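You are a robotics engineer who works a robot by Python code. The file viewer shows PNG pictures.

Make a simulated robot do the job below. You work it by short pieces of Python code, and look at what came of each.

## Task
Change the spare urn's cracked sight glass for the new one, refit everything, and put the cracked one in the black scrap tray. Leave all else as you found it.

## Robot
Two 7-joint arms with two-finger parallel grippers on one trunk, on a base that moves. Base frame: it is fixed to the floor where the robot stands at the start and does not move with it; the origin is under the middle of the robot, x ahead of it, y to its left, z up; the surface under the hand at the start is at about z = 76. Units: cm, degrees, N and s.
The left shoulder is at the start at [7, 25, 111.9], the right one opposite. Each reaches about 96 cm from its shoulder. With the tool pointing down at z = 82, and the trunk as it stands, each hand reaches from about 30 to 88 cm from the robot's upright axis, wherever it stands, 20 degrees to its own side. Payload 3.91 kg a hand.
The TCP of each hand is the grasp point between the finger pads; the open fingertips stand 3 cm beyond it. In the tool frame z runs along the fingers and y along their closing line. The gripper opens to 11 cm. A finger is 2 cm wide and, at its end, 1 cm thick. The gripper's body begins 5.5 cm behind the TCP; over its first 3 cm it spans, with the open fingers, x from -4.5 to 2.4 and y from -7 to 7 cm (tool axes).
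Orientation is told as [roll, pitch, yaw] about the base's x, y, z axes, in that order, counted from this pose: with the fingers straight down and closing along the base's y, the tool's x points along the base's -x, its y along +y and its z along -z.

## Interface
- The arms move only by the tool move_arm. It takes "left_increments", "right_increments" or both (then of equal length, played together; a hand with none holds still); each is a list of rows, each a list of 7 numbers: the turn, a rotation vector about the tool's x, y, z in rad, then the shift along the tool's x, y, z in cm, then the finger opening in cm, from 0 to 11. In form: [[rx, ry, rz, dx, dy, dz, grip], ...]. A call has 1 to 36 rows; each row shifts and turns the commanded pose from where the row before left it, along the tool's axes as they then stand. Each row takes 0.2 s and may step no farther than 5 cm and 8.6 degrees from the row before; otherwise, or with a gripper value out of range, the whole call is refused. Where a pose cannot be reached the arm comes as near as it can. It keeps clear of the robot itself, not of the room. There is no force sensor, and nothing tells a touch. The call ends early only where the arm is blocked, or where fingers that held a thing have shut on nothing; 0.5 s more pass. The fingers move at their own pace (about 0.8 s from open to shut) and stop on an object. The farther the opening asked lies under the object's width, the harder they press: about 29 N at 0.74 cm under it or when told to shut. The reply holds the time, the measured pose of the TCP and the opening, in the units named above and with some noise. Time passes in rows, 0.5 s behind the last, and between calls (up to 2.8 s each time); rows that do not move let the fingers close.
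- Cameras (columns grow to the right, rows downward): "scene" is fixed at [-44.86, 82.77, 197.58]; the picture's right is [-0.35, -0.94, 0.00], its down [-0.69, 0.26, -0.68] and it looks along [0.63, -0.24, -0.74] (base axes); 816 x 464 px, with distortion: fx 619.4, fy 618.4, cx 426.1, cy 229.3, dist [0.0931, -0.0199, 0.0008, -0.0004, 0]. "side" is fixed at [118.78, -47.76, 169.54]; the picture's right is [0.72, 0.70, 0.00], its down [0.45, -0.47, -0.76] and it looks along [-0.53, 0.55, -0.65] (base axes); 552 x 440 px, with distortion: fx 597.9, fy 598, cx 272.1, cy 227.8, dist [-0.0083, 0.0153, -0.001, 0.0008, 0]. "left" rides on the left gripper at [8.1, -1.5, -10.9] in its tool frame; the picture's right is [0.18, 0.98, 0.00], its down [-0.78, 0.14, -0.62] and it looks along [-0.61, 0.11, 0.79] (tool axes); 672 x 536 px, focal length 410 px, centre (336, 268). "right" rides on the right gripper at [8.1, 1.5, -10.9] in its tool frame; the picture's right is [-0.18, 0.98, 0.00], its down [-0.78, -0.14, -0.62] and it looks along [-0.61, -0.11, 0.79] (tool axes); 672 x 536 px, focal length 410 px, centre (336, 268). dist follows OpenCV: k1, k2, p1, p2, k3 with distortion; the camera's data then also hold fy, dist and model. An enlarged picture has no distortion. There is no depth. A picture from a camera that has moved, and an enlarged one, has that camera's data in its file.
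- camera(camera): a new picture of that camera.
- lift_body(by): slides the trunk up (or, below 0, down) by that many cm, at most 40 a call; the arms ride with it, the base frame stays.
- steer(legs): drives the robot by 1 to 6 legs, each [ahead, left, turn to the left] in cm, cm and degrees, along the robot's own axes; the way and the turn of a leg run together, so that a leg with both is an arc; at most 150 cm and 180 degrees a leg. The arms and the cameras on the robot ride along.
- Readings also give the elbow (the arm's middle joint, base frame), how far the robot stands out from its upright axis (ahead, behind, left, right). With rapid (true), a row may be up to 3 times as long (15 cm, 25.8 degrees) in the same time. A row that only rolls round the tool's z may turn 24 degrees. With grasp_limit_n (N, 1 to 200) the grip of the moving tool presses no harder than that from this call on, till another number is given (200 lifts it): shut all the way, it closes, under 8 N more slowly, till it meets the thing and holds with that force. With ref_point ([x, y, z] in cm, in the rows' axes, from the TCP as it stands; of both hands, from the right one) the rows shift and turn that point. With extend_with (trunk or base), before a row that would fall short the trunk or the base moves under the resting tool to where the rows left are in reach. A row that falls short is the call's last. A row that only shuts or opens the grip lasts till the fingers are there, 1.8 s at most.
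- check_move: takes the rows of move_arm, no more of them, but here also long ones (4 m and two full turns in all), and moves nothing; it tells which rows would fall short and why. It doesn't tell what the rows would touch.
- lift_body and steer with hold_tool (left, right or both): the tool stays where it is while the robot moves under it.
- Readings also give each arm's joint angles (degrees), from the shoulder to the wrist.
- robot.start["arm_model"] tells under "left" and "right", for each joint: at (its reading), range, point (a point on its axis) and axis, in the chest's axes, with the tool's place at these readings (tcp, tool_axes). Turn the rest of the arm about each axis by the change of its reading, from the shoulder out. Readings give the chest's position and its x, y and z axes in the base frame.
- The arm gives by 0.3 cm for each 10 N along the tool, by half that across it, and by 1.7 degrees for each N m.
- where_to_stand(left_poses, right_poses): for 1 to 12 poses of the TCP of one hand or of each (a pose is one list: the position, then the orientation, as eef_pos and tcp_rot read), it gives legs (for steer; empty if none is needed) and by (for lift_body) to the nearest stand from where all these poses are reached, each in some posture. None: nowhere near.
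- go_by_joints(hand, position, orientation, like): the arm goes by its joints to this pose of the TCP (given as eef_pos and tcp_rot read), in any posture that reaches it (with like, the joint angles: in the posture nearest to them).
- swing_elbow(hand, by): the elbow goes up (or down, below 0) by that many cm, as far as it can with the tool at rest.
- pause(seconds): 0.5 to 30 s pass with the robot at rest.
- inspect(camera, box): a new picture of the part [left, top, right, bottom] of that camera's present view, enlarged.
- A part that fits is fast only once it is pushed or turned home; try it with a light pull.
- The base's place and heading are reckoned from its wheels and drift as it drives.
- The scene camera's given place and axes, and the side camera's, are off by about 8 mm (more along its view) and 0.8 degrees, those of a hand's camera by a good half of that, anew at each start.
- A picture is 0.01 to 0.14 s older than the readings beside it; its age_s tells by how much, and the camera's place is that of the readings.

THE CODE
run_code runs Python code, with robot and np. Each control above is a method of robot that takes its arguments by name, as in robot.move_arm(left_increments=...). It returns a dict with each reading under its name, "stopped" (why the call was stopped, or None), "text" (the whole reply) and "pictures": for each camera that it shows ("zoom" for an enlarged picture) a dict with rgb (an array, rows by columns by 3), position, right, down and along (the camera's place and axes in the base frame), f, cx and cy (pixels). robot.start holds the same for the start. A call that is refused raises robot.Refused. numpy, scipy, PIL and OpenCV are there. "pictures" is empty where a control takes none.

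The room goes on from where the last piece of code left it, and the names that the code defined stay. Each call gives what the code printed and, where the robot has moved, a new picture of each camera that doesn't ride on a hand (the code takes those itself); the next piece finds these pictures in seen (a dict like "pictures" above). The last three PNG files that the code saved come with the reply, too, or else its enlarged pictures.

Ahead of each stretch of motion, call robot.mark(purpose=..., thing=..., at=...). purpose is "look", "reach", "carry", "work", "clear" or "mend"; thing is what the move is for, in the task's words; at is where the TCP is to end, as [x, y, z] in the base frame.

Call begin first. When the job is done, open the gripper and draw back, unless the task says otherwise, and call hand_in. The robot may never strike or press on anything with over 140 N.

Request:
begin()

```text
The code runs in /workdir/runs/start0.
time: 0.0
left_eef_pos: [35.97, 45.04, 108.7]
left_tcp_rot: [-0.1, 0.1, 0.0]
left_gripper_width: 11.01
left_joint angles: [1.4, 89.2, 28.3, 126.3, 107.9, -114.0, 39.9]
left_elbow: [8.88, 65.0, 112.16]
right_eef_pos: [57.81, 0.46, 106.64]
right_tcp_rot: [-0.1, 0.1, 0.0]
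right_gripper_width: 10.99
right_joint angles: [90.9, 13.8, -70.3, 88.3, -89.8, 109.9, -105.3]
right_elbow: [46.52, -32.68, 113.26]
trunk travel left (down, up): [-55.4, 38.6]
robot x, y, heading: [-0.05, -0.44, -0.0]
stands out: [62.6, 29.0, 72.5, 40.2]
chest position: [0.36, 0.19, 111.88]
chest axes: [[1.0, 0.0, -0.0033], [0.0, 1.0, -0.0017], [0.0033, 0.0017, 1.0]]
at 0 s; pictures: scene, side
```

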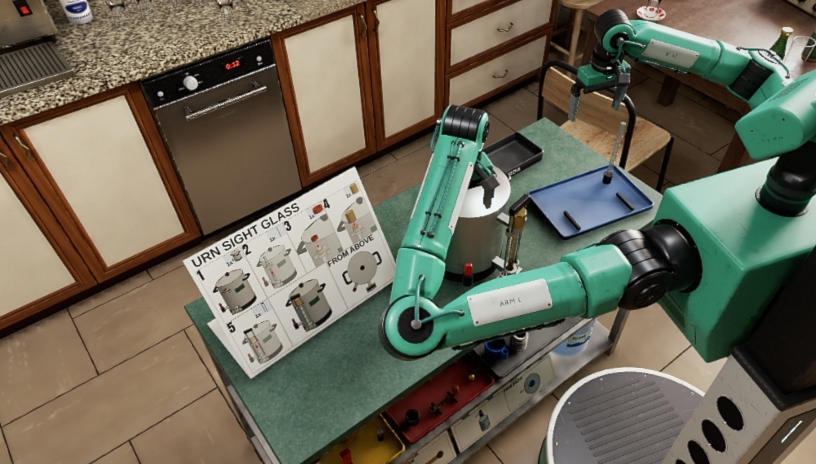

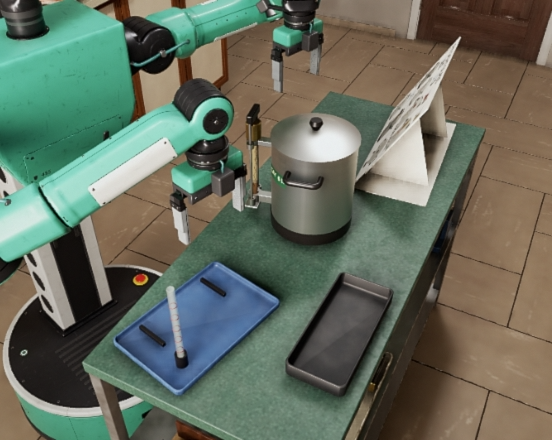

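```python
from PIL import Image
import os
def save(p,name):
    Image.fromarray(np.asarray(p['rgb']).astype('uint8')).save(name)
def insp(cam,box,name):
    r=robot.inspect(camera=cam,box=box)
    p=r['pictures']['zoom']; save(p,name); return p
z1=insp('scene',[180,160,400,380],'a.png')
z2=insp('scene',[440,160,580,300],'b.png')
z3=insp('side',[210,90,350,230],'c.png')
print(z1['rgb'].shape, {k:v for k,v in z1.items() if k!='rgb'})
print(robot.start.keys())
print(robot.start['arm_model'])
```

```text
(459, 816, 3) {'position': array([-44.86,  82.77, 197.58]), 'right': array([-0.3513, -0.9363,  0.    ]), 'down': array([-0.6883,  0.2583, -0.6779]), 'along': array([ 0.6347, -0.2381, -0.7352]), 'f': 1295.8, 'cx': 688.6, 'cy': 145.0, 'age_s': 0.083}
dict_keys(['stopped', 'text', 'time', 'left_eef_pos', 'left_tcp_rot', 'left_gripper_width', 'left_joint angles', 'left_elbow', 'right_eef_pos', 'right_tcp_rot', 'right_gripper_width', 'right_joint angles', 'right_elbow', 'trunk travel left (down, up)', 'robot x, y, heading', 'stands out', 'chest position', 'chest axes', 'pictures', 'arm_model'])
{'left': {'at': [1.41, 89.16, 28.3, 126.34, 107.86, -113.98, 39.91], 'range': [[-66.0, 170.0], [-23.0, 147.0], [-147.0, 147.0], [2.0, 144.0], [-164.0, 164.0], [-115.0, 115.0], [-172.0, 172.0]], 'point': [[6.64, 17.25, 0.08], [6.64, 24.81, 0.1], [6.64, 36.81, -0.06], [8.39, 64.82, 0.58], [17.68, 59.48, 5.99], [35.24, 44.7, 16.28], [35.27, 44.71, 10.78]], 'axis': [[0.0, -1.0, -0.0017], [0.9996, 0.0, 0.0278], [-0.0004, -0.9999, 0.0129], [0.4984, -0.0114, -0.8669], [-0.6981, 0.5876, -0.4091], [-0.6421, -0.7666, -0.0053], [-0.0056, -0.0022, 1.0]], 'slides': [False, False, False, False, False, False, False], 'tcp': [35.35, 44.74, -2.72], 'tool_axes': [[-1.0, 0.0007, -0.0056], [0.0007, 1.0, 0.0022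], [0.0056, 0.0022, -1.0]]}, 'right': {'at': [90.9, 13.78, -70.27, 88.27, -89.82, 109.89, -105.34], 'range': [[-66.0, 170.0], [-23.0, 147.0], [-147.0, 147.0], [2.0, 144.0], [-164.0, 164.0], [-115.0, 115.0], [-172.0, 172.0]], 'point': [[6.64, -17.63, 0.03], [6.64, -25.19, 0.01], [18.29, -28.05, 0.23], [45.91, -32.89, 1.42], [50.76, -22.69, 5.5], [56.98, 0.1, 14.15], [57.01, 0.12, 8.65]], 'axis': [[0.0, -1.0, -0.0017], [0.0189, 0.0017, -0.9998], [0.9711, -0.2382, 0.018], [-0.0982, -0.3295, 0.9391], [0.2469, 0.906, 0.3437], [-0.9644, 0.2646, -0.0047], [0.0055, 0.0023, -1.0]], 'slides': [False, False, False, False, False, False, False], 'tcp': [57.08, 0.15, -4.85], 'tool_axes': [[-1.0, 0.0001, -0.0055], [0.0001, 1.0, 0.0023], [0.0055, 0.0023, -1.0]]}}
at 0 s; pictures: a.png, b.png, c.png
```

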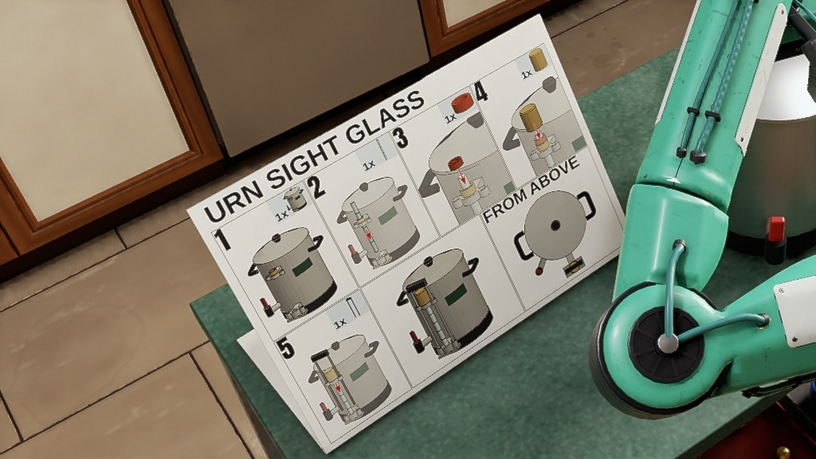

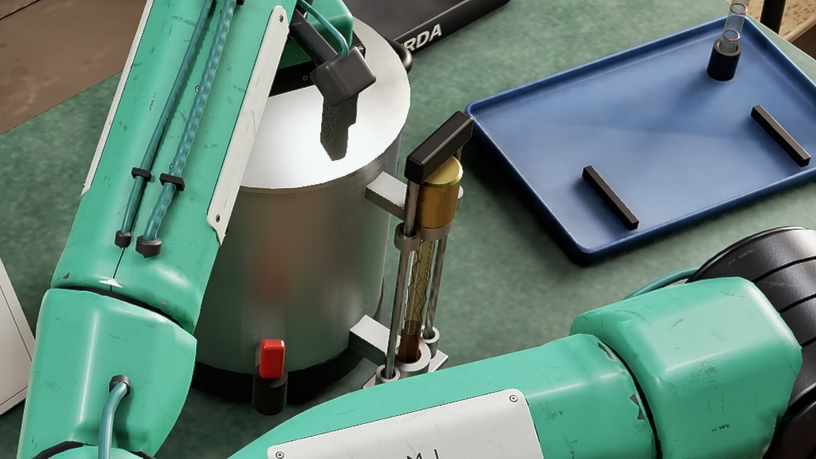

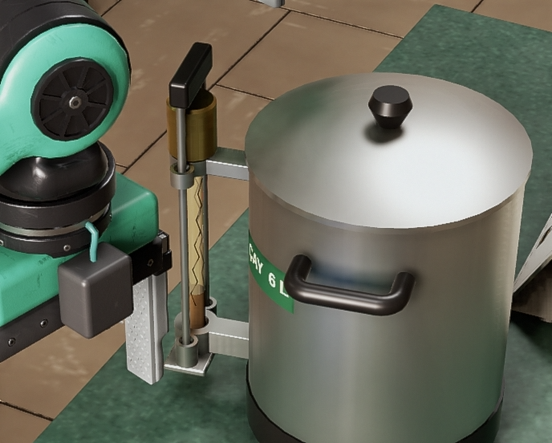

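```python
z1=insp('scene',[190,230,300,310],'a.png')
z2=insp('scene',[275,175,385,265],'b.png')
z3=insp('scene',[220,270,340,375],'c.png')
```

```text
at 0 s; pictures: a.png, b.png, c.png
```

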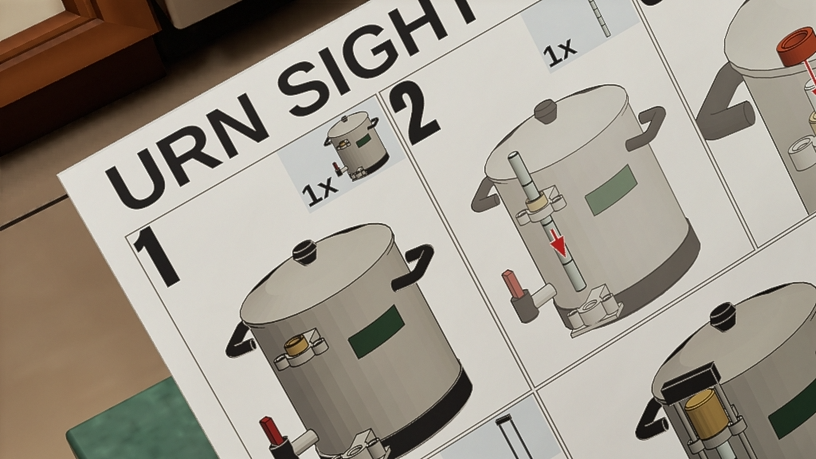

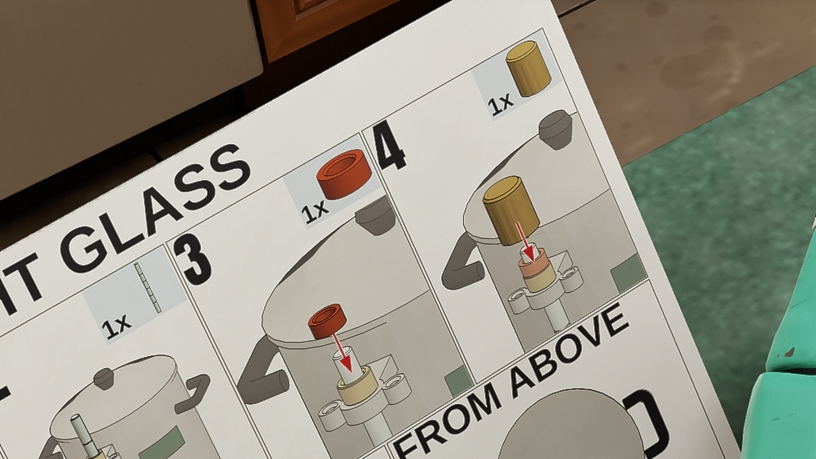

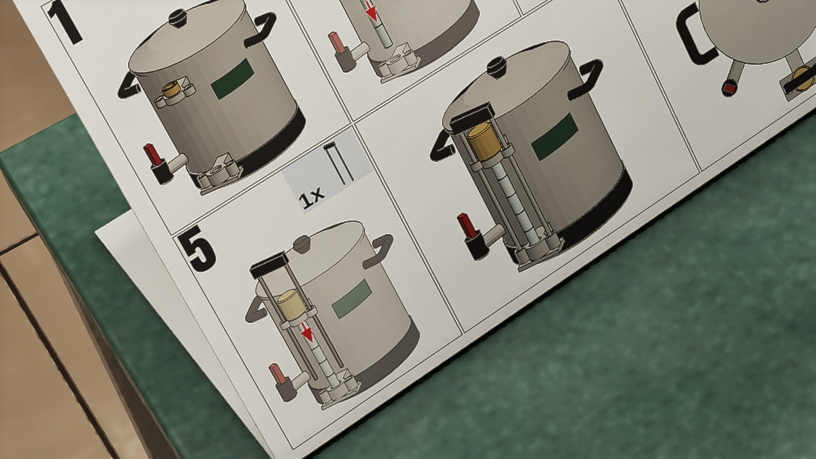

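```python
pl=robot.camera(camera='left')['pictures']['left']; save(pl,'a.png')
pr=robot.camera(camera='right')['pictures']['right']; save(pr,'b.png')
z3=insp('side',[100,250,290,400],'c.png')
for p in (pl,pr): print({k:v for k,v in p.items() if k!='rgb'})
for k,p in robot.start['pictures'].items(): print(k,{k:v for k,v in p.items() if k!='rgb'})
```

```text
{'position': array([ 28.  ,  43.64, 119.76]), 'right': array([-1.776e-01,  9.841e-01, -1.000e-04]), 'down': array([0.7765, 0.1403, 0.6142]), 'along': array([ 0.6045,  0.109 , -0.7891]), 'f': 409.8, 'cx': 336.0, 'cy': 268.0, 'age_s': 0.049}
{'position': array([ 49.68,   1.97, 117.48]), 'right': array([ 0.1773,  0.9842, -0.0011]), 'down': array([ 0.7765, -0.1392,  0.6145]), 'along': array([ 0.6046, -0.1098, -0.7889]), 'f': 409.8, 'cx': 336.0, 'cy': 268.0, 'age_s': 0.025}
scene {'position': array([-44.86,  82.77, 197.58]), 'right': array([-0.3513, -0.9363,  0.    ]), 'down': array([-0.6883,  0.2583, -0.6779]), 'along': array([ 0.6347, -0.2381, -0.7352]), 'f': 619.4, 'cx': 426.1, 'cy': 229.3, 'fy': 618.4, 'dist': array([ 0.0931, -0.0199,  0.0008, -0.0004,  0.    ]), 'model': 'radial', 'age_s': 0.083}
right {'position': array([ 49.68,   1.97, 117.48]), 'right': array([ 0.1773,  0.9842, -0.0011]), 'down': array([ 0.7765, -0.1392,  0.6145]), 'along': array([ 0.6046, -0.1098, -0.7889]), 'f': 409.8, 'cx': 336.0, 'cy': 268.0, 'age_s': 0.025}
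left {'position': array([ 28.  ,  43.64, 119.76]), 'right': array([-1.776e-01,  9.841e-01, -1.000e-04]), 'down': array([0.7765, 0.1403, 0.6142]), 'along': array([ 0.6045,  0.109 , -0.7891]), 'f': 409.8, 'cx': 336.0, 'cy': 268.0, 'age_s': 0.049}
side {'position': array([118.78, -47.76, 169.54]), 'right': array([0.7168, 0.6973, 0.    ]), 'down': array([ 0.4524, -0.465 , -0.761 ]), 'along': array([-0.5307,  0.5455, -0.6487]), 'f': 597.9, 'cx': 272.1, 'cy': 227.8, 'fy': 598.0, 'dist': array([-0.0083,  0.0153, -0.001 ,  0.0008,  0.    ]), 'model': 'radial', 'age_s': 0.095}
at 0 s; pictures: a.png, b.png, c.png
```

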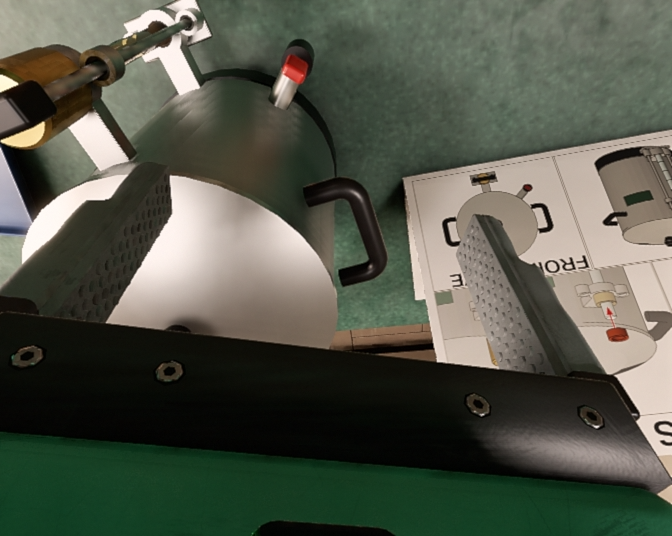

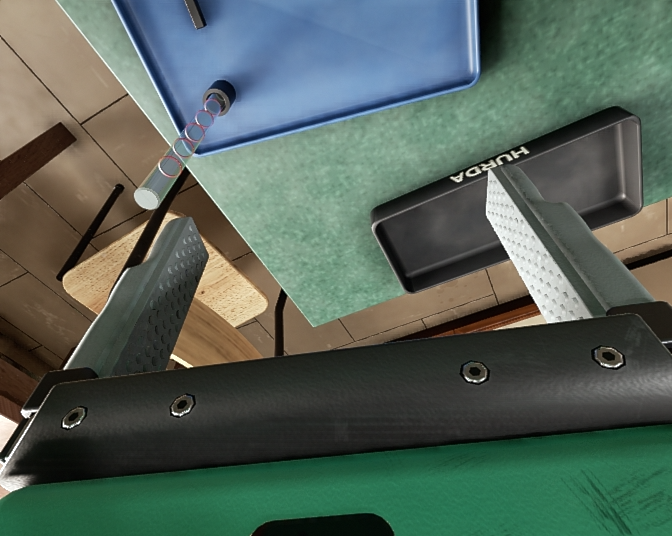

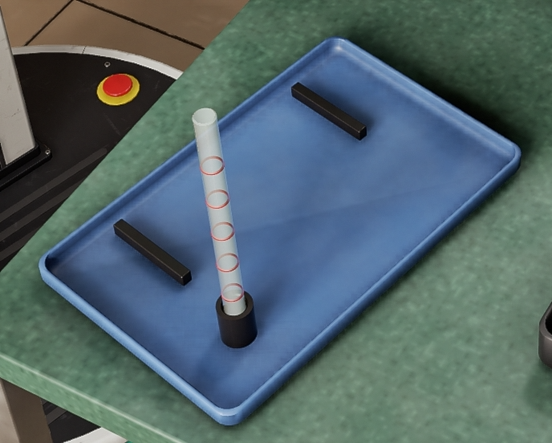

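```python
import cv2
from scipy.spatial.transform import Rotation as Rot
def ray(p,u,v):
    if 'dist' in p:
        K=np.array([[p['f'],0,p['cx']],[0,p['fy'],p['cy']],[0,0,1.]])
        x,y=cv2.undistortPoints(np.array([[[u,v]]],float),K,np.array(p['dist'],float))[0,0]
    else:
        x=(u-p['cx'])/p['f']; y=(v-p['cy'])/p['f']
    d=np.array(p['right'])*x+np.array(p['down'])*y+np.array(p['along'])
    return np.array(p['position'],float), d/np.linalg.norm(d)
def proj(p,X):
    d=np.array(X,float)-np.array(p['position'])
    z=d@p['along']; x=d@p['right']/z; y=d@p['down']/z
    if 'dist' in p:
        k1,k2,p1,p2,k3=p['dist']; r2=x*x+y*y; s=1+k1*r2+k2*r2*r2+k3*r2**3
        x,y=x*s+2*p1*x*y+p2*(r2+2*x*x), y*s+p1*(r2+2*y*y)+2*p2*x*y
        return np.array([p['f']*x+p['cx'],p['fy']*y+p['cy']])
    return np.array([p['f']*x+p['cx'],p['f']*y+p['cy']])
def tri(*obs):
    A=np.zeros((3,3));b=np.zeros(3);rs=[]
    for p,u,v in obs:
        o,d=ray(p,u,v);M=np.eye(3)-np.outer(d,d);A+=M;b+=M@o;rs.append((o,M))
    X=np.linalg.solve(A,b)
    return X.round(2),[round(float(np.linalg.norm(M@(X-o))),2) for o,M in rs]
def onz(p,u,v,z):
    o,d=ray(p,u,v);return (o+d*(z-o[2])/d[2]).round(2)
gs=insp('scene',[475,185,555,285],'a.png')
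gd=insp('side',[215,95,295,215],'b.png')
gl=insp('left',[0,0,230,170],'c.png')
```

```text
at 0 s; pictures: a.png, b.png, c.png
```

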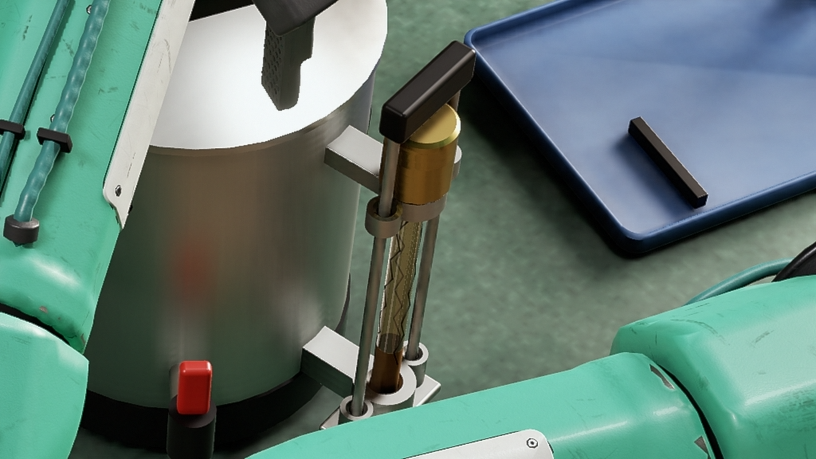

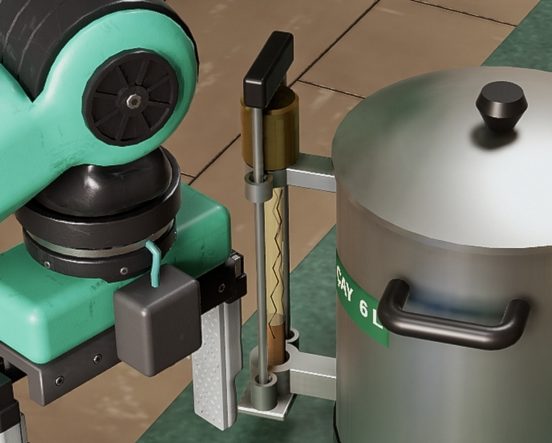

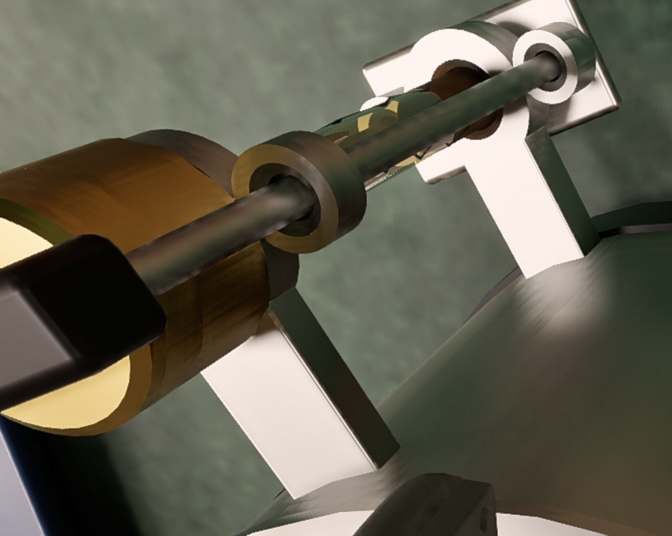

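```python
print('bar top',tri((gs,430,80),(gd,269,56)))
print('bar +y end',tri((gs,394,113),(gd,283.5,32)))
print('bar -y end',tri((gs,466,46),(gd,254.5,80.5)))
print('up eye +y',tri((gs,384,210),(gl,283,198)))
print('low eye +y',tri((gs,356,407),(gl,545,66)), tri((gs,356,407),(gd,290,338)))
print('low eye -y',tri((gs,414,353),(gd,264,380)))
S=robot.start['pictures']
print('new glass top',tri((S['scene'],624,123),(S['side'],170,289)),tri((S['right'],146,197),(S['side'],170,289)),tri((S['right'],146,197),(S['scene'],624,123)))
print('holder top',tri((S['scene'],608,173),(S['side'],181,355)),tri((S['right'],216,100),(S['side'],181,355)))
a=insp('scene',[555,60,665,190],'a.png')
b=insp('side',[160,160,260,250],'b.png')
c=insp('side',[255,15,345,100],'c.png')
fs,fd,fd2=a,b,c
for nm,P in (('R',robot.start['right_eef_pos']),('L',robot.start['left_eef_pos'])):
    for s in (-1,1):
        X=np.array(P)+[0,s*6.0,-3]
        print(nm,s,proj(a,X).round(),proj(b,X).round(),proj(c,X).round(),proj(gs,X).round(),proj(gd,X).round())
```

```text
bar top (array([ 35.55,  31.64, 104.95]), [0.19, 0.19])
bar +y end (array([ 34.18,  34.17, 105.  ]), [0.21, 0.21])
bar -y end (array([ 36.98,  29.07, 104.96]), [0.19, 0.19])
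up eye +y (array([34.6 , 33.18, 97.76]), [0.29, 0.29])
low eye +y (array([34.63, 33.12, 82.5 ]), [0.24, 0.24]) (array([34.62, 33.72, 82.84]), [0.28, 0.28])
low eye -y (array([36.73, 29.33, 82.92]), [0.24, 0.24])
new glass top (array([ 58.58, -10.35,  97.57]), [0.13, 0.13]) (array([ 58.44, -10.18,  97.34]), [0.06, 0.06]) (array([58.09, -9.94, 98.  ]), [0.11, 0.11])
holder top (array([ 58.79, -10.3 ,  80.12]), [0.05, 0.05]) (array([ 58.34, -10.24,  79.66]), [0.23, 0.23])
R -1 [423. 174.] [154. 421.] [-322. 1202.] [ 855. -342.] [ 18. 556.]
R 1 [273. 211.] [416. 259.] [ -45. 1030.] [ 661. -294.] [215. 434.]
L -1 [-25. 518.] [ 607. -314.] [158. 422.] [277. 101.] [358.   4.]
L 1 [-216.  570.] [ 783. -402.] [344. 329.] [ 31. 169.] [490. -62.]
at 0 s; pictures: a.png, b.png, c.png
```

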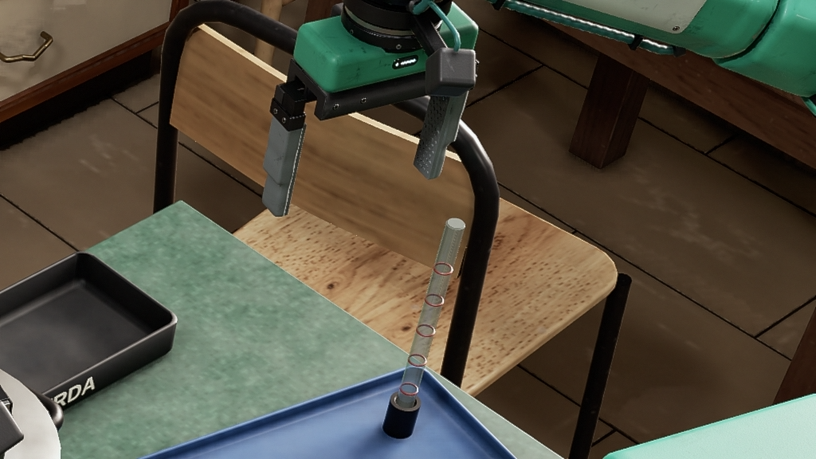

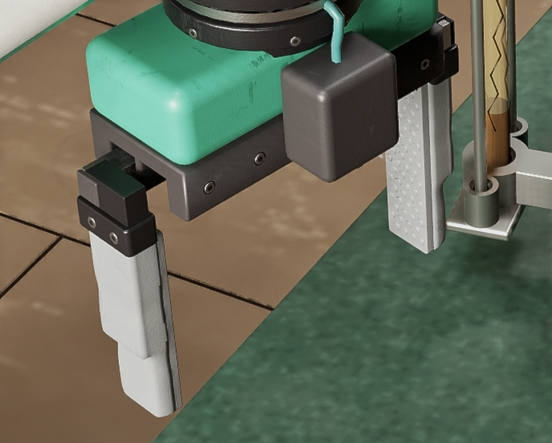

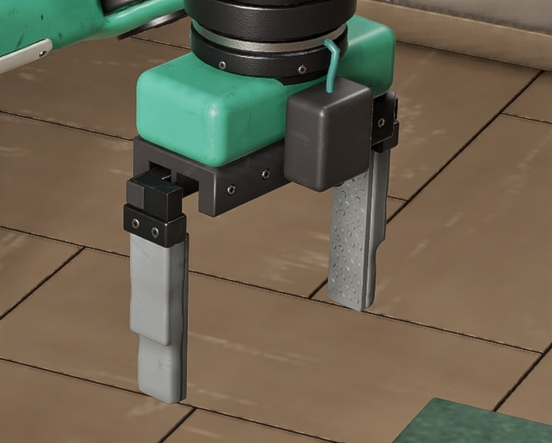

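```python
ts=insp('scene',[480,115,665,245],'a.png')
td=insp('side',[270,260,410,410],'b.png')
tf=insp('scene',[380,300,640,464],'c.png')
tb=z3
for i in range(4):
    r=robot.camera(camera='left'); p=r['pictures']['left']; print(p['position'],p['along'],p['right'], r.get('left_eef_pos'), r.get('left_tcp_rot'))
print(r.keys())
```

```text
[ 28.    43.64 119.76] [ 0.6045  0.109  -0.7891] [-1.776e-01  9.841e-01 -1.000e-04] None None
[ 28.    43.64 119.76] [ 0.6045  0.109  -0.7891] [-1.776e-01  9.841e-01 -1.000e-04] None None
[ 28.    43.64 119.76] [ 0.6045  0.109  -0.7891] [-1.776e-01  9.841e-01 -1.000e-04] None None
[ 28.    43.64 119.76] [ 0.6045  0.109  -0.7891] [-1.776e-01  9.841e-01 -1.000e-04] None None
dict_keys(['stopped', 'text', 'taken', 'pictures'])
at 0 s; pictures: a.png, b.png, c.png
```

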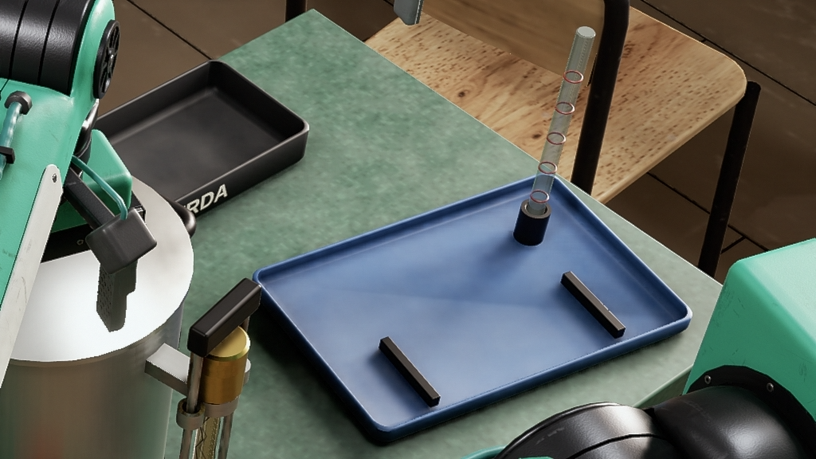

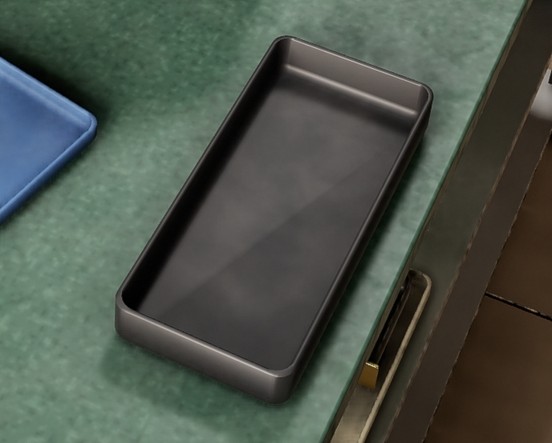

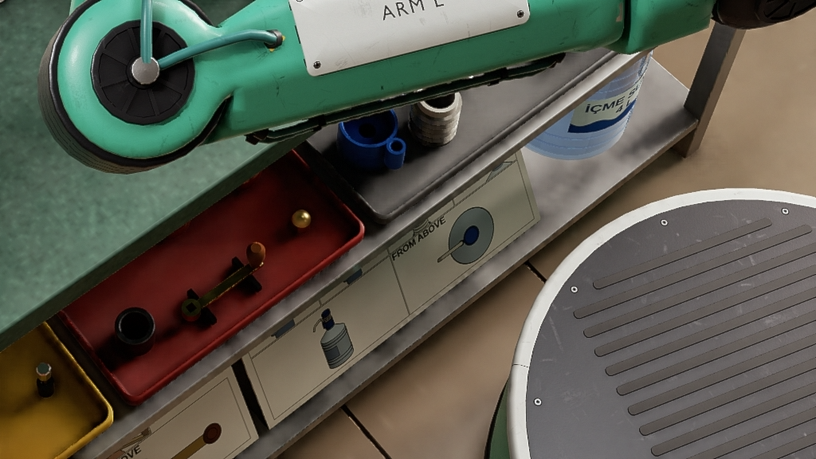

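```python
from scipy.optimize import least_squares
np.set_printoptions(precision=3,suppress=True,linewidth=150)
CAMS=['scene','side','left','right']
CORR={c:np.zeros(6) for c in CAMS}
def cp(cam,p,c=None):
    c=CORR[cam] if c is None else c
    R=np.array([p['right'],p['down'],p['along']],float).T
    q={k:v for k,v in p.items() if k!='rgb'}
    q['position']=np.array(p['position'])+R@c[:3]
    R2=R@Rot.from_rotvec(np.radians(c[3:])).as_matrix()
    q['right'],q['down'],q['along']=R2.T
    return q
OBS=[]  # (cam,pic,name or xyz,u,v,sig)
def ob(cam,p,n,u,v,s=2): OBS.append((cam,p,n,u,v,s))
def BA(verbose=True):
    names=sorted({o[2] for o in OBS if isinstance(o[2],str)})
    X0=[]
    for n in names:
        X0.append(tri(*[(cp(o[0],o[1]),o[3],o[4]) for o in OBS if isinstance(o[2],str) and o[2]==n])[0])
    sig={'scene':[.5,.5,.9,.5,.5,.5],'side':[.5,.5,.9,.5,.5,.5],'left':[.3,.3,.5,.3,.3,.3],'right':[.3,.3,.5,.3,.3,.3]}
    def res(x):
        C={c:x[6*i:6*i+6] for i,c in enumerate(CAMS)}
        P={n:x[24+3*i:27+3*i] for i,n in enumerate(names)}
        r=[]
        for cam,p,n,u,v,s in OBS:
            X=P[n] if isinstance(n,str) else n
            r+=list((proj(cp(cam,p,C[cam]),X)-[u,v])/s)
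        for c in CAMS: r+=list(C[c]/sig[c])
        return np.array(r)
    x=np.r_[np.concatenate([CORR[c] for c in CAMS]),np.ravel(X0)]
    sol=least_squares(res,x)
    sd=np.sqrt(np.diag(np.linalg.inv(sol.jac.T@sol.jac)))
    for i,c in enumerate(CAMS): CORR[c]=sol.x[6*i:6*i+6]
    P={n:sol.x[24+3*i:27+3*i] for i,n in enumerate(names)}
    if verbose:
        for i,c in enumerate(CAMS): print(c,CORR[c],sd[6*i:6*i+6])
        for i,n in enumerate(names): print(n,P[n].round(2),sd[24+3*i:27+3*i].round(2))
        for o,e in zip(OBS,sol.fun[:2*len(OBS)].reshape(-1,2)):
            if np.abs(e).max()>1.8: print('big',o[0],o[2],e*o[5])
    return P
RP=np.array(robot.start['right_eef_pos']);LP=np.array(robot.start['left_eef_pos'])
ob('scene',fs,RP+[0,-6,-3],427,173,3);ob('scene',fs,RP+[0,6,-3],275,210,3);ob('scene',gs,LP+[0,-6,-3],281,101,4)
ob('side',fd,RP+[0,-6,-3],152,402,4);ob('side',fd,RP+[0,6,-3],417,241,4);ob('side',fd2,LP+[0,-6,-3],163,394,4);ob('side',fd2,LP+[0,6,-3],351,301,4)
ob('scene',gs,'bar+',394,113,3);ob('side',gd,'bar+',283.5,32,3)
ob('scene',gs,'bar-',466,46,3);ob('side',gd,'bar-',254.5,80.5,3)
ob('scene',gs,'ue+',384,210);ob('left',gl,'ue+',283,198)
ob('scene',gs,'le+',356,407);ob('left',gl,'le+',545,66);ob('side',gd,'le+',288,338,3)
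ob('scene',gs,'le-',414,353);ob('side',gd,'le-',264,380)
ob('scene',ts,'ng',586,32);ob('side',tb,'ng',204.5,116);ob('right',pr,'ng',146,198,1)
ob('scene',ts,'hold',536,208);ob('side',tb,'hold',235,306);ob('right',pr,'hold',216,101,1)
ob('scene',ts,'bk1',306,125,4);ob('side',td,'bk1',119,303,5);ob('right',pr,'bk1',372,222,3)
ob('scene',ts,'bk2',215,61,4);ob('side',td,'bk2',287,373,5);ob('right',pr,'bk2',409,292,3)
ob('side',td,'bk3',431,88,5);ob('right',pr,'bk3',640,211,3)
ob('side',td,'bk4',283,37,5);ob('right',pr,'bk4',638,117,3)
ob('scene',ts,'bl1',255,274,4);ob('side',tb,'bl1',519,152,5);ob('right',pr,'bl1',477,84,3)
ob('scene',ts,'bl2',381,433,4);ob('side',tb,'bl2',335,39,5)
ob('scene',ts,'bl3',690,316,4);ob('side',tb,'bl3',42,263,5)
ob('side',tb,'bl4',229,415,5);ob('right',pr,'bl4',194,154,3)
ob('scene',ts,'r1a',386,339,3);ob('side',tb,'r1a',363,128,3)
ob('scene',ts,'r1b',436,398,3);ob('side',tb,'r1b',295,85,3)
ob('scene',ts,'r2a',567,273,3);ob('side',tb,'r2a',187,274,3);ob('right',pr,'r2a',200,27,2)
ob('scene',ts,'r2b',621,330,3);ob('side',tb,'r2b',118,222,3)
P=BA()
```

```text
scene [ 0.04  -0.215  0.231 -0.098 -0.053  0.015] [0.378 0.421 0.663 0.178 0.163 0.209]
side [ 0.204 -0.014  0.823 -0.391 -0.175  0.057] [0.351 0.36  0.51  0.186 0.176 0.195]
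left [ 0.297 -0.005  0.698 -0.05   0.09  -0.001] [0.216 0.232 0.334 0.268 0.268 0.285]
right [ 0.038  0.174  0.116 -0.243  0.135 -0.045] [0.189 0.19  0.236 0.248 0.243 0.262]
bar+ [ 34.71  33.72 104.2 ] [0.19 0.17 0.17]
bar- [ 37.5   28.63 104.21] [0.19 0.17 0.17]
bk1 [74.06  1.82 79.49] [0.28 0.24 0.35]
bk2 [84.68  5.09 79.46] [0.3  0.25 0.35]
bk3 [77.28 29.83 79.67] [0.32 0.44 0.53]
bk4 [66.73 26.84 79.65] [0.29 0.42 0.55]
bl1 [61.71 12.8  77.79] [0.25 0.23 0.36]
bl2 [43.47 11.57 77.43] [0.33 0.3  0.38]
bl3 [ 45.63 -16.42  77.72] [0.32 0.3  0.38]
bl4 [ 63.7  -15.12  77.66] [0.29 0.27 0.46]
hold [ 58.75 -10.46  79.56] [0.17 0.16 0.23]
le+ [34.97 33.33 82.03] [0.18 0.15 0.23]
le- [37.14 28.94 82.14] [0.17 0.15 0.19]
ng [ 58.92 -10.42  97.08] [0.15 0.14 0.16]
r1a [51.81  6.66 77.59] [0.24 0.22 0.28]
r1b [45.05  6.13 77.57] [0.24 0.22 0.28]
r2a [ 53.19 -10.26  77.62] [0.19 0.19 0.28]
r2b [ 46.3  -10.73  77.57] [0.25 0.23 0.29]
ue+ [35.05 33.24 97.13] [0.26 0.23 0.4 ]
at 0 s; pictures: none, as the robot has not moved
```

```python
R0=np.diag([-1.,1,-1])
def RM(rpy): return Rot.from_euler('xyz',rpy,degrees=True).as_matrix()@R0
def RPY(R): return Rot.from_matrix(R@R0).as_euler('xyz',degrees=True)
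LAST=robot.start
CMD={h:[np.array(LAST[h+'_eef_pos'],float),RM(LAST[h+'_tcp_rot']),11.0] for h in ('left','right')}
def rows_from(poses,start):
    p,R=start[0],start[1]; rows=[]
    for q,Q,g in poses:
        rows.append([*map(float,Rot.from_matrix(R.T@Q).as_rotvec()),*map(float,R.T@(np.array(q)-p)),float(g)]); p,R=np.array(q,float),Q
    return rows
def line(a,b,step=3.0,dstep=6.0,n=None,ease=False):
    rv=Rot.from_matrix(a[1].T@b[1]).as_rotvec()
    if n is None: n=max(1,int(np.ceil(np.linalg.norm(np.array(b[0])-a[0])/step)),int(np.ceil(np.degrees(np.linalg.norm(rv))/dstep)))
    out=[]
    for i in range(1,n+1):
        t=i/n
        if ease: t=t*t*(3-2*t)
        out.append([np.array(a[0])*(1-t)+np.array(b[0])*t,a[1]@Rot.from_rotvec(rv*t).as_matrix(),a[2]*(1-t)+b[2]*t])
    return out
def chk(h,poses,start=None):
    r=robot.check_move(**{h+'_increments':rows_from(poses,CMD[h])}); print(r['text']); return r
def show(r):
    for h in ('left','right'):
        print(h,r[h+'_eef_pos'],r[h+'_tcp_rot'],r[h+'_gripper_width'],'err',(np.array(r[h+'_eef_pos'])-CMD[h][0]).round(2),r[h+'_joint angles'],'elb',r[h+'_elbow'])
    print('t',r['time'],'stopped',r['stopped'],'chest',r['chest position'],r['robot x, y, heading'])
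def go(left=None,right=None,**kw):
    global LAST
    n=max(len(left or []),len(right or [])); a={}
    for h,ps in (('left',left),('right',right)):
        if ps:
            ps=list(ps)+[ps[-1]]*(n-len(ps)); a[h+'_increments']=rows_from(ps,CMD[h])
    r=robot.move_arm(**a,**kw)
    for h,ps in (('left',left),('right',right)):
        if ps: CMD[h]=[np.array(ps[-1][0],float),ps[-1][1],ps[-1][2]]
    LAST=r; show(r)
    if r['stopped']: print(r['text'])
    return r
G=np.array([36.08,31.15]); GY=27.5
def pose(x,y,z,rpy,g): return [np.array([x,y,z],float),RM(rpy),g]
chk('left',[pose(*G,110,[0,0,GY],9),pose(*G,103.5,[0,0,GY],9),pose(*G,113,[0,0,GY],9),pose(*G,124,[0,0,GY],9),pose(30,60,124,[0,0,GY],9)])
for yaw in (27.5,60,90):
    chk('right',[pose(*G,112,[0,0,yaw],9),pose(*G,101,[0,0,yaw],9),pose(*G,113,[0,0,yaw],9),pose(*G,124,[0,0,yaw],9)])
```

```text
every row is in reach
right hand would fall short: row 1, 2, 3, 4 (row 1: the arm would meet the robot's body; short by 3.0 cm and 2.0 degrees; no clear posture reaches the last pose from here; it does with the base 7.1 cm ahead and 7.1 to the left; it does with the tool turned by [27.0, 14.0, 0.0] degrees about the base axes; with extend_with the robot looks for a place from which the rows are in reach)
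right hand would fall short: row 1, 2, 3, 4 (row 1: the arm would meet the robot's body; short by 3.2 cm and 5.0 degrees; no clear posture reaches the last pose from here; it does with the base 7.1 cm ahead and 7.1 to the left; it does with the tool turned by [15.0, 26.0, 0.0] degrees about the base axes; with extend_with the robot looks for a place from which the rows are in reach)
right hand would fall short: row 1, 2, 3, 4 (row 1: the arm would meet the robot's body; short by 3.0 cm and 7.0 degrees; no clear posture reaches the last pose from here; it does with the base 7.1 cm ahead and 7.1 to the left; it does with the tool turned by [21.0, 21.0, 0.0] degrees about the base axes; with extend_with the robot looks for a place from which the rows are in reach)
at 0 s; pictures: scene, side
```

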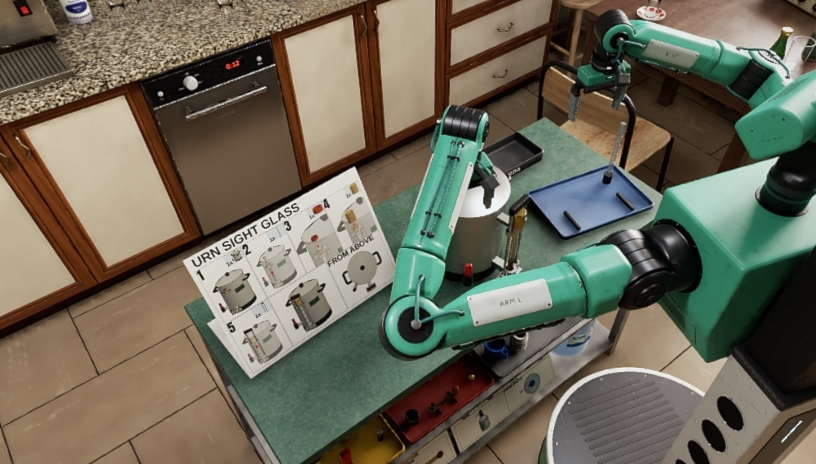

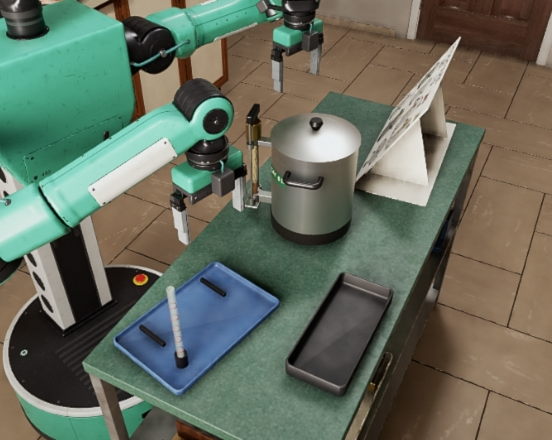

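```python
def tiltR(yaw,th): return RM([0,-th,yaw])
print(tiltR(80,55)); print(tiltR(-73.5,-35))
Rp=[[*G,101,0,0,GY],[*G,124,0,0,GY],[58.9,-10.4,98,0,0,GY],[55,3,79.6,0,0,GY],[36,29,102,0,-55,80],[36,29,123,0,-55,80],[78.6,6,79.5,0,35,-73.5]]
Lp=[[*G,103.5,0,0,GY],[*G,124,0,0,GY]]
r=robot.where_to_stand(left_poses=Lp,right_poses=Rp); print(r['text'])
# test the same poses as seen from a turned base
for ang in (15,20,25,30):
    Rz=Rot.from_euler('z',-ang,degrees=True)
    f=lambda q:[*map(float,Rz.apply(q[:3])),q[3],q[4],q[5]-ang]
    r=robot.where_to_stand(left_poses=[f(q) for q in Lp],right_poses=[f(q) for q in Rp]); print(ang,r['text'])
c_s=cp('scene',S['scene']);c_d=cp('side',S['side'])
print('card top r',tri((c_s,356,166),(c_d,440,80)),'card top l',tri((c_s,183,260),(c_d,459,37)),'card bot r',onz(c_d,356,181,76.5), 'card bot l',onz(c_s,250,378,76.5))
print('table',[onz(c_d,*q,76) for q in ((83,363),(331,92),(485,130))],onz(c_s,185,305,76),onz(c_s,545,118,76))
```

```text
[[-0.1   -0.985  0.142]
 [-0.565  0.174  0.807]
 [-0.819  0.    -0.574]]
[[-0.233  0.959 -0.163]
 [ 0.785  0.284  0.55 ]
 [ 0.574  0.    -0.819]]
legs: [[0.0, 0.0, 30.0]]
by: 0.0
15 legs: [[0.0, 0.0, 15.0]]
by: 0.0
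20 legs: [[7.5, -7.5, 0.0], [0.0, 0.0, 15.0]]
by: 0.0
25 legs: [[7.5, -7.5, 0.0]]
by: 0.0
30 legs: [[7.5, -7.5, 0.0]]
by: 0.0
card top r (array([ 59.53,  62.36, 106.8 ]), [2.45, 2.45]) card top l (array([ 45.9 ,  99.45, 102.57]), [0.36, 0.36]) card bot r [46.19 57.76 76.5 ] card bot l [32.2  94.43 76.5 ]
table [array([ 44.76, -23.2 ,  76.  ]), array([ 9.99, 90.8 , 76.  ]), array([ 57.3 , 104.39,  76.  ])] [ 57.32 105.44  76.  ] [91.76 -8.61 76.  ]
at 0 s; pictures: scene, side
```

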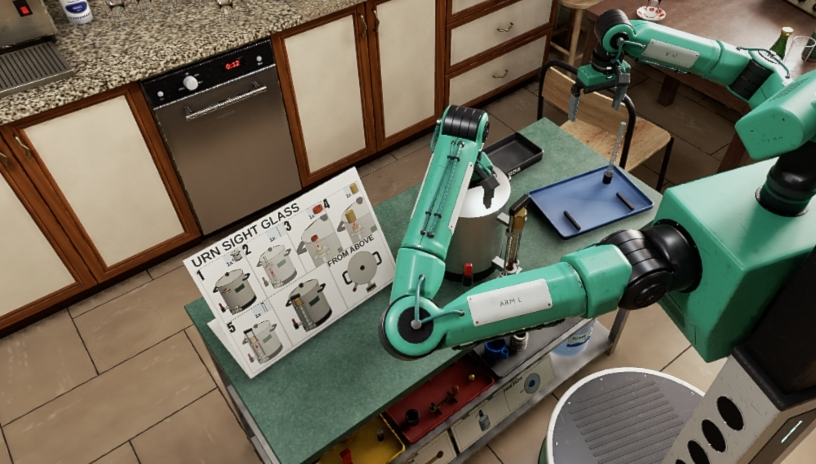

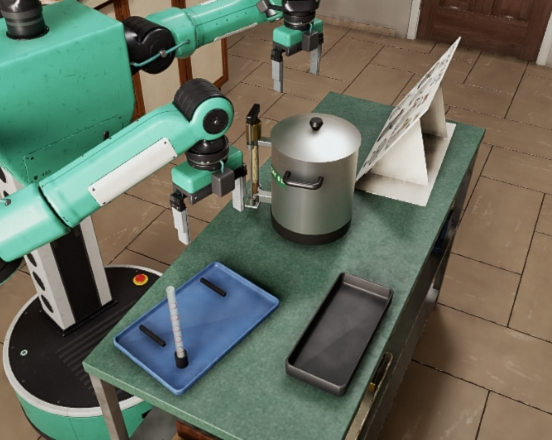

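```python
for ang in (17,22,27,32):
    Rz=Rot.from_euler('z',-ang,degrees=True)
    f=lambda q:[*map(float,Rz.apply(q[:3])),q[3],q[4],q[5]-ang]
    print('ang',ang)
    for q in Rp:
        r=robot.where_to_stand(right_poses=[f(q)]); print('  ',np.round(q,0),r['text'].replace('\n',' '))
```

```text
ang 17
   [ 36.  31. 101.   0.   0.  28.] legs: [] by: 0.0
   [ 36.  31. 124.   0.   0.  28.] legs: [] by: 10.0
   [ 59. -10.  98.   0.   0.  28.] legs: [] by: 0.0
   [55.  3. 80.  0.  0. 28.] legs: [] by: 0.0
   [ 36  29 102   0 -55  80] legs: [] by: 0.0
   [ 36  29 123   0 -55  80] legs: [] by: 0.0
   [ 79.   6.  80.   0.  35. -74.] legs: [[0.0, 0.0, 30.0]] by: 0.0
ang 22
   [ 36.  31. 101.   0.   0.  28.] legs: [] by: 0.0
   [ 36.  31. 124.   0.   0.  28.] legs: [] by: 10.0
   [ 59. -10.  98.   0.   0.  28.] legs: [] by: 0.0
   [55.  3. 80.  0.  0. 28.] legs: [] by: 0.0
   [ 36  29 102   0 -55  80] legs: [] by: 0.0
   [ 36  29 123   0 -55  80] legs: [] by: 0.0
   [ 79.   6.  80.   0.  35. -74.] legs: [[7.5, -7.5, 0.0]] by: 0.0
ang 27
   [ 36.  31. 101.   0.   0.  28.] legs: [] by: 0.0
   [ 36.  31. 124.   0.   0.  28.] legs: [] by: 0.0
   [ 59. -10.  98.   0.   0.  28.] legs: [] by: 0.0
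   [55.  3. 80.  0.  0. 28.] legs: [] by: 0.0
   [ 36  29 102   0 -55  80] legs: [] by: 0.0
   [ 36  29 123   0 -55  80] legs: [] by: 0.0
   [ 79.   6.  80.   0.  35. -74.] legs: [[7.5, -7.5, 0.0]] by: 0.0
ang 32
   [ 36.  31. 101.   0.   0.  28.] legs: [] by: 0.0
   [ 36.  31. 124.   0.   0.  28.] legs: [] by: 0.0
   [ 59. -10.  98.   0.   0.  28.] legs: [] by: 0.0
   [55.  3. 80.  0.  0. 28.] legs: [] by: 0.0
   [ 36  29 102   0 -55  80] legs: [] by: 0.0
   [ 36  29 123   0 -55  80] legs: [] by: 0.0
   [ 79.   6.  80.   0.  35. -74.] legs: [[0.0, 0.0, 15.0]] by: 0.0
at 0 s; pictures: scene, side
```

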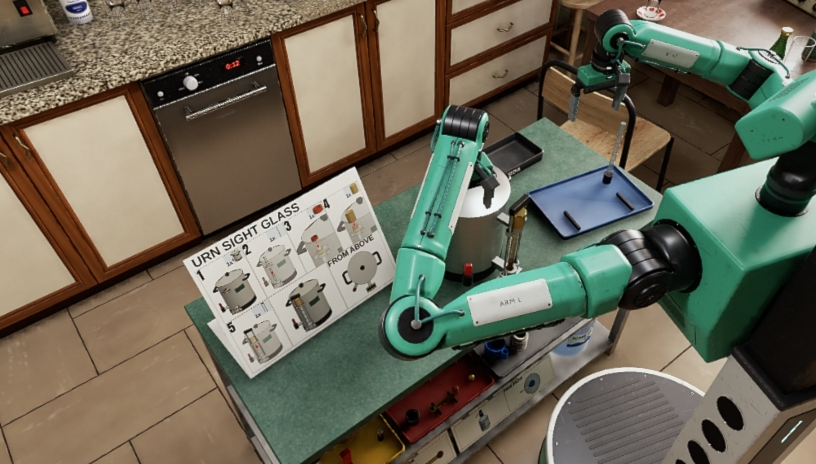

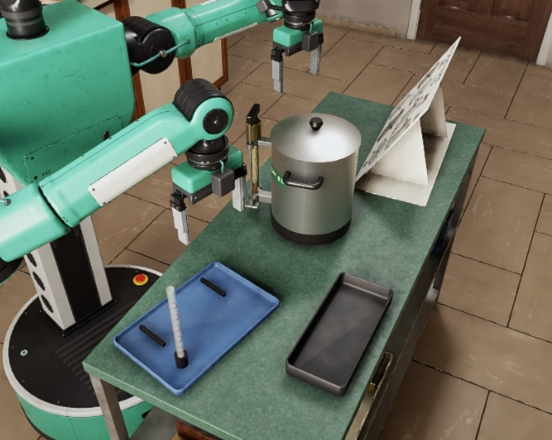

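```python
AM=robot.start['arm_model']
def fk(h,q):
    m=AM[h]; R=np.eye(3); t=np.zeros(3); pts=[]
    for i in range(7):
        a=np.array(m['axis'][i]); a=a/np.linalg.norm(a); p=np.array(m['point'][i])
        pts.append(R@p+t)
        Ri=Rot.from_rotvec(a*np.radians(q[i]-m['at'][i])).as_matrix()
        t=t+R@(p-Ri@p); R=R@Ri
    return R@np.array(m['tcp'])+t, R@np.array(m['tool_axes']).T, pts
def ik(h,p,R,q0,ang=0,cz=111.88,w=0.02,base=(0.36,0.19)):
    Rz=Rot.from_euler('z',-ang,degrees=True).as_matrix()
    pc=Rz@(np.array(p)-[base[0],base[1],cz]); Rc=Rz@R
    lo,hi=np.array(AM[h]['range']).T
    def f(q):
        a,B,_=fk(h,q); return np.r_[a-pc,np.degrees(Rot.from_matrix(B.T@Rc).as_rotvec()),w*(q-q0)*0.1]
    s=least_squares(f,np.clip(q0,lo+.1,hi-.1),bounds=(lo,hi))
    return s.x,np.linalg.norm(s.fun[:6]),Rz.T@fk(h,s.x)[2][3]+[base[0],base[1],cz]
q0=np.array(robot.start['right_joint angles'])
for ang in (27,):
  for cz in (111.88,120):
    for q in Rp:
        x,e,el=ik('right',q[:3],RM(q[3:]),q0,ang,cz); print(ang,cz,np.round(q),x.round(),round(e,2),el.round())
for ang in (22,27,30):
  Rz=Rot.from_euler('z',-ang,degrees=True)
  f=lambda q:[*map(float,Rz.apply(q[:3])),q[3],q[4],q[5]-ang]
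  for q in ([78.6,6,79.5,0,35,-73.5],[78.6,6,79.5,0,-35,106.5]):
    print(RM(q[3:])[:,2],robot.where_to_stand(right_poses=[f(q)])['text'].replace('\n',' '))
```

```text
27 111.88 [ 36.  31. 101.   0.   0.  28.] [ 86.   2. -75.  97. -92. 106. -86.] 0.0 [ 53.  -0. 110.]
27 111.88 [ 36.  31. 124.   0.   0.  28.] [111.  -2. -67.  79. -72. 115. -91.] 0.0 [ 49.   1. 127.]
27 111.88 [ 59. -10.  98.   0.   0.  28.] [  80.   70.  -70.  119.  -88.  101. -131.] 0.0 [ 48. -45. 110.]
27 111.88 [55.  3. 80.  0.  0. 28.] [  67.   50.  -82.  114. -108.   87. -117.] 0.0 [ 53. -34. 101.]
27 111.88 [ 36  29 102   0 -55  80] [  77.   21.  -77.  130. -138.   70. -124.] 0.0 [ 57. -14. 104.]
27 111.88 [ 36  29 123   0 -55  80] [  95.   15.  -57.  119. -111.   82. -130.] 0.0 [ 56. -10. 117.]
27 111.88 [ 79.   6.  80.   0.  35. -74.] [ 60.  41. -60.  63. -82.  73. -68.] 0.0 [ 54. -29.  97.]
27 120 [ 36.  31. 101.   0.   0.  28.] [ 79.   3. -80.  98. -99. 101. -87.] 0.0 [ 53.  -1. 113.]
27 120 [ 36.  31. 124.   0.   0.  28.] [100.  -1. -66.  88. -80. 114. -87.] 0.0 [ 51.   1. 128.]
27 120 [ 59. -10.  98.   0.   0.  28.] [  74.   71.  -77.  120.  -95.   91. -132.] 0.0 [ 48. -46. 116.]
27 120 [55.  3. 80.  0.  0. 28.] [  61.   48.  -87.  108. -114.   79. -118.] 0.0 [ 53. -33. 107.]
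27 120 [ 36  29 102   0 -55  80] [  70.   23.  -85.  129. -150.   65. -123.] 0.0 [ 56. -15. 108.]
27 120 [ 36  29 123   0 -55  80] [  88.   18.  -64.  125. -120.   78. -127.] 0.0 [ 57. -11. 120.]
27 120 [ 79.   6.  80.   0.  35. -74.] [ 55.  37. -60.  55. -82.  69. -76.] 0.0 [ 53. -27. 102.]
[-0.163  0.55  -0.819] legs: [[7.5, -7.5, 0.0]] by: 0.0
[-0.163  0.55  -0.819] legs: [[7.5, -7.5, 0.0]] by: 0.0
[-0.163  0.55  -0.819] legs: [[7.5, -7.5, 0.0]] by: 0.0
[-0.163  0.55  -0.819] legs: [[7.5, -7.5, 0.0]] by: 0.0
[-0.163  0.55  -0.819] legs: [[7.5, -7.5, 0.0]] by: 0.0
[-0.163  0.55  -0.819] legs: [[7.5, -7.5, 0.0]] by: 0.0
at 0 s; pictures: scene, side
```

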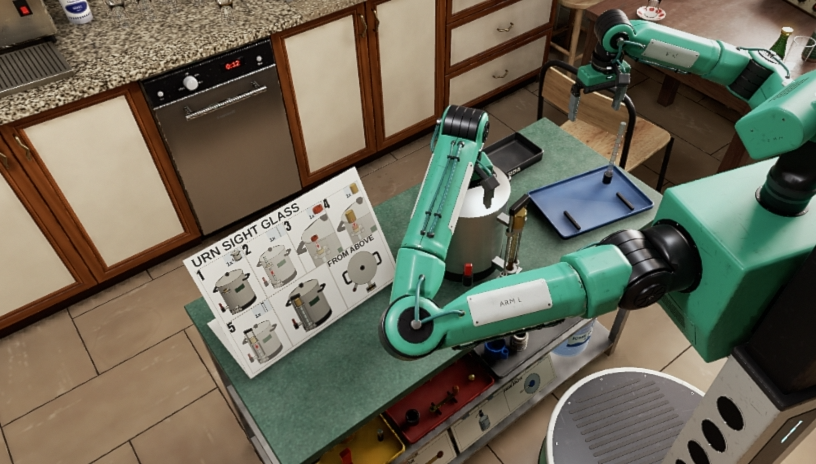

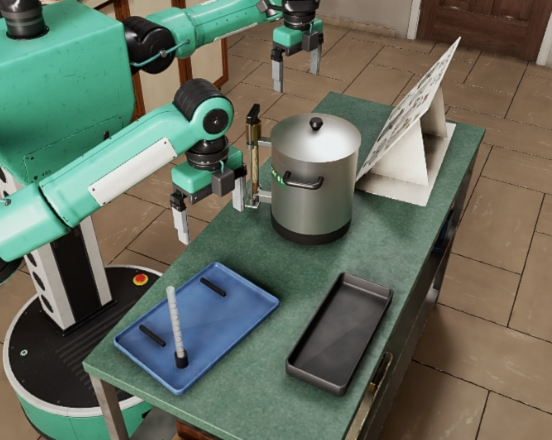

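```python
robot.mark(purpose='reach',thing='guard of the sight glass',at=[36.1,31.15,103.5])
r=robot.lift_body(by=15,hold_tool='both'); show(r)
r=robot.steer(legs=[[0,0,27]],hold_tool='both'); show(r); LAST=r
print(r['text'])
```

```text
left [36.02, 45.05, 108.65] [-0.1, 0.1, 0.0] 11.01 err [ 0.05  0.01 -0.05] [-10.4, 70.5, 24.4, 132.1, 84.0, -112.4, 35.0] elb [6.48, 63.4, 113.93]
right [57.82, 0.45, 106.51] [-0.1, 0.1, 0.0] 10.99 err [ 0.01 -0.01 -0.13] [79.4, 16.1, -77.5, 92.0, -100.1, 99.8, -106.1] elb [45.64, -34.04, 119.68]
t 2.8 stopped None chest [0.5, 0.16, 126.61] [-0.05, -0.44, -0.0]
left [36.36, 44.8, 108.79] [0.0, 0.0, -0.2] 11.01 err [ 0.39 -0.24  0.09] [58.4, 43.9, -47.9, 114.4, 75.8, -115.3, 32.1] elb [6.51, 61.1, 112.62]
right [57.81, 0.11, 106.67] [-0.1, 0.1, -0.1] 10.99 err [ 0.   -0.35  0.03] [73.7, 54.4, -71.8, 116.1, -96.5, 98.4, -93.6] elb [53.04, -36.57, 120.49]
t 10.6 stopped None chest [0.39, 0.22, 126.91] [-0.05, -0.04, 26.8]
time: 10.6
left_eef_pos: [36.36, 44.8, 108.79]
left_tcp_rot: [0.0, 0.0, -0.2]
left_gripper_width: 11.01
left_joint angles: [58.4, 43.9, -47.9, 114.4, 75.8, -115.3, 32.1]
left_elbow: [6.51, 61.1, 112.62]
right_eef_pos: [57.81, 0.11, 106.67]
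right_tcp_rot: [-0.1, 0.1, -0.1]
right_gripper_width: 10.99
right_joint angles: [73.7, 54.4, -71.8, 116.1, -96.5, 98.4, -93.6]
right_elbow: [53.04, -36.57, 120.49]
trunk travel left (down, up): [-70.4, 23.6]
robot x, y, heading: [-0.05, -0.04, 26.8]
stands out: [58.1, 29.0, 60.1, 64.3]
chest position: [0.39, 0.22, 126.91]
chest axes: [[0.894, 0.448, -0.0037], [-0.448, 0.894, 0.0001], [0.0034, 0.0015, 1.0]]
at 11 s; pictures: scene, side
```

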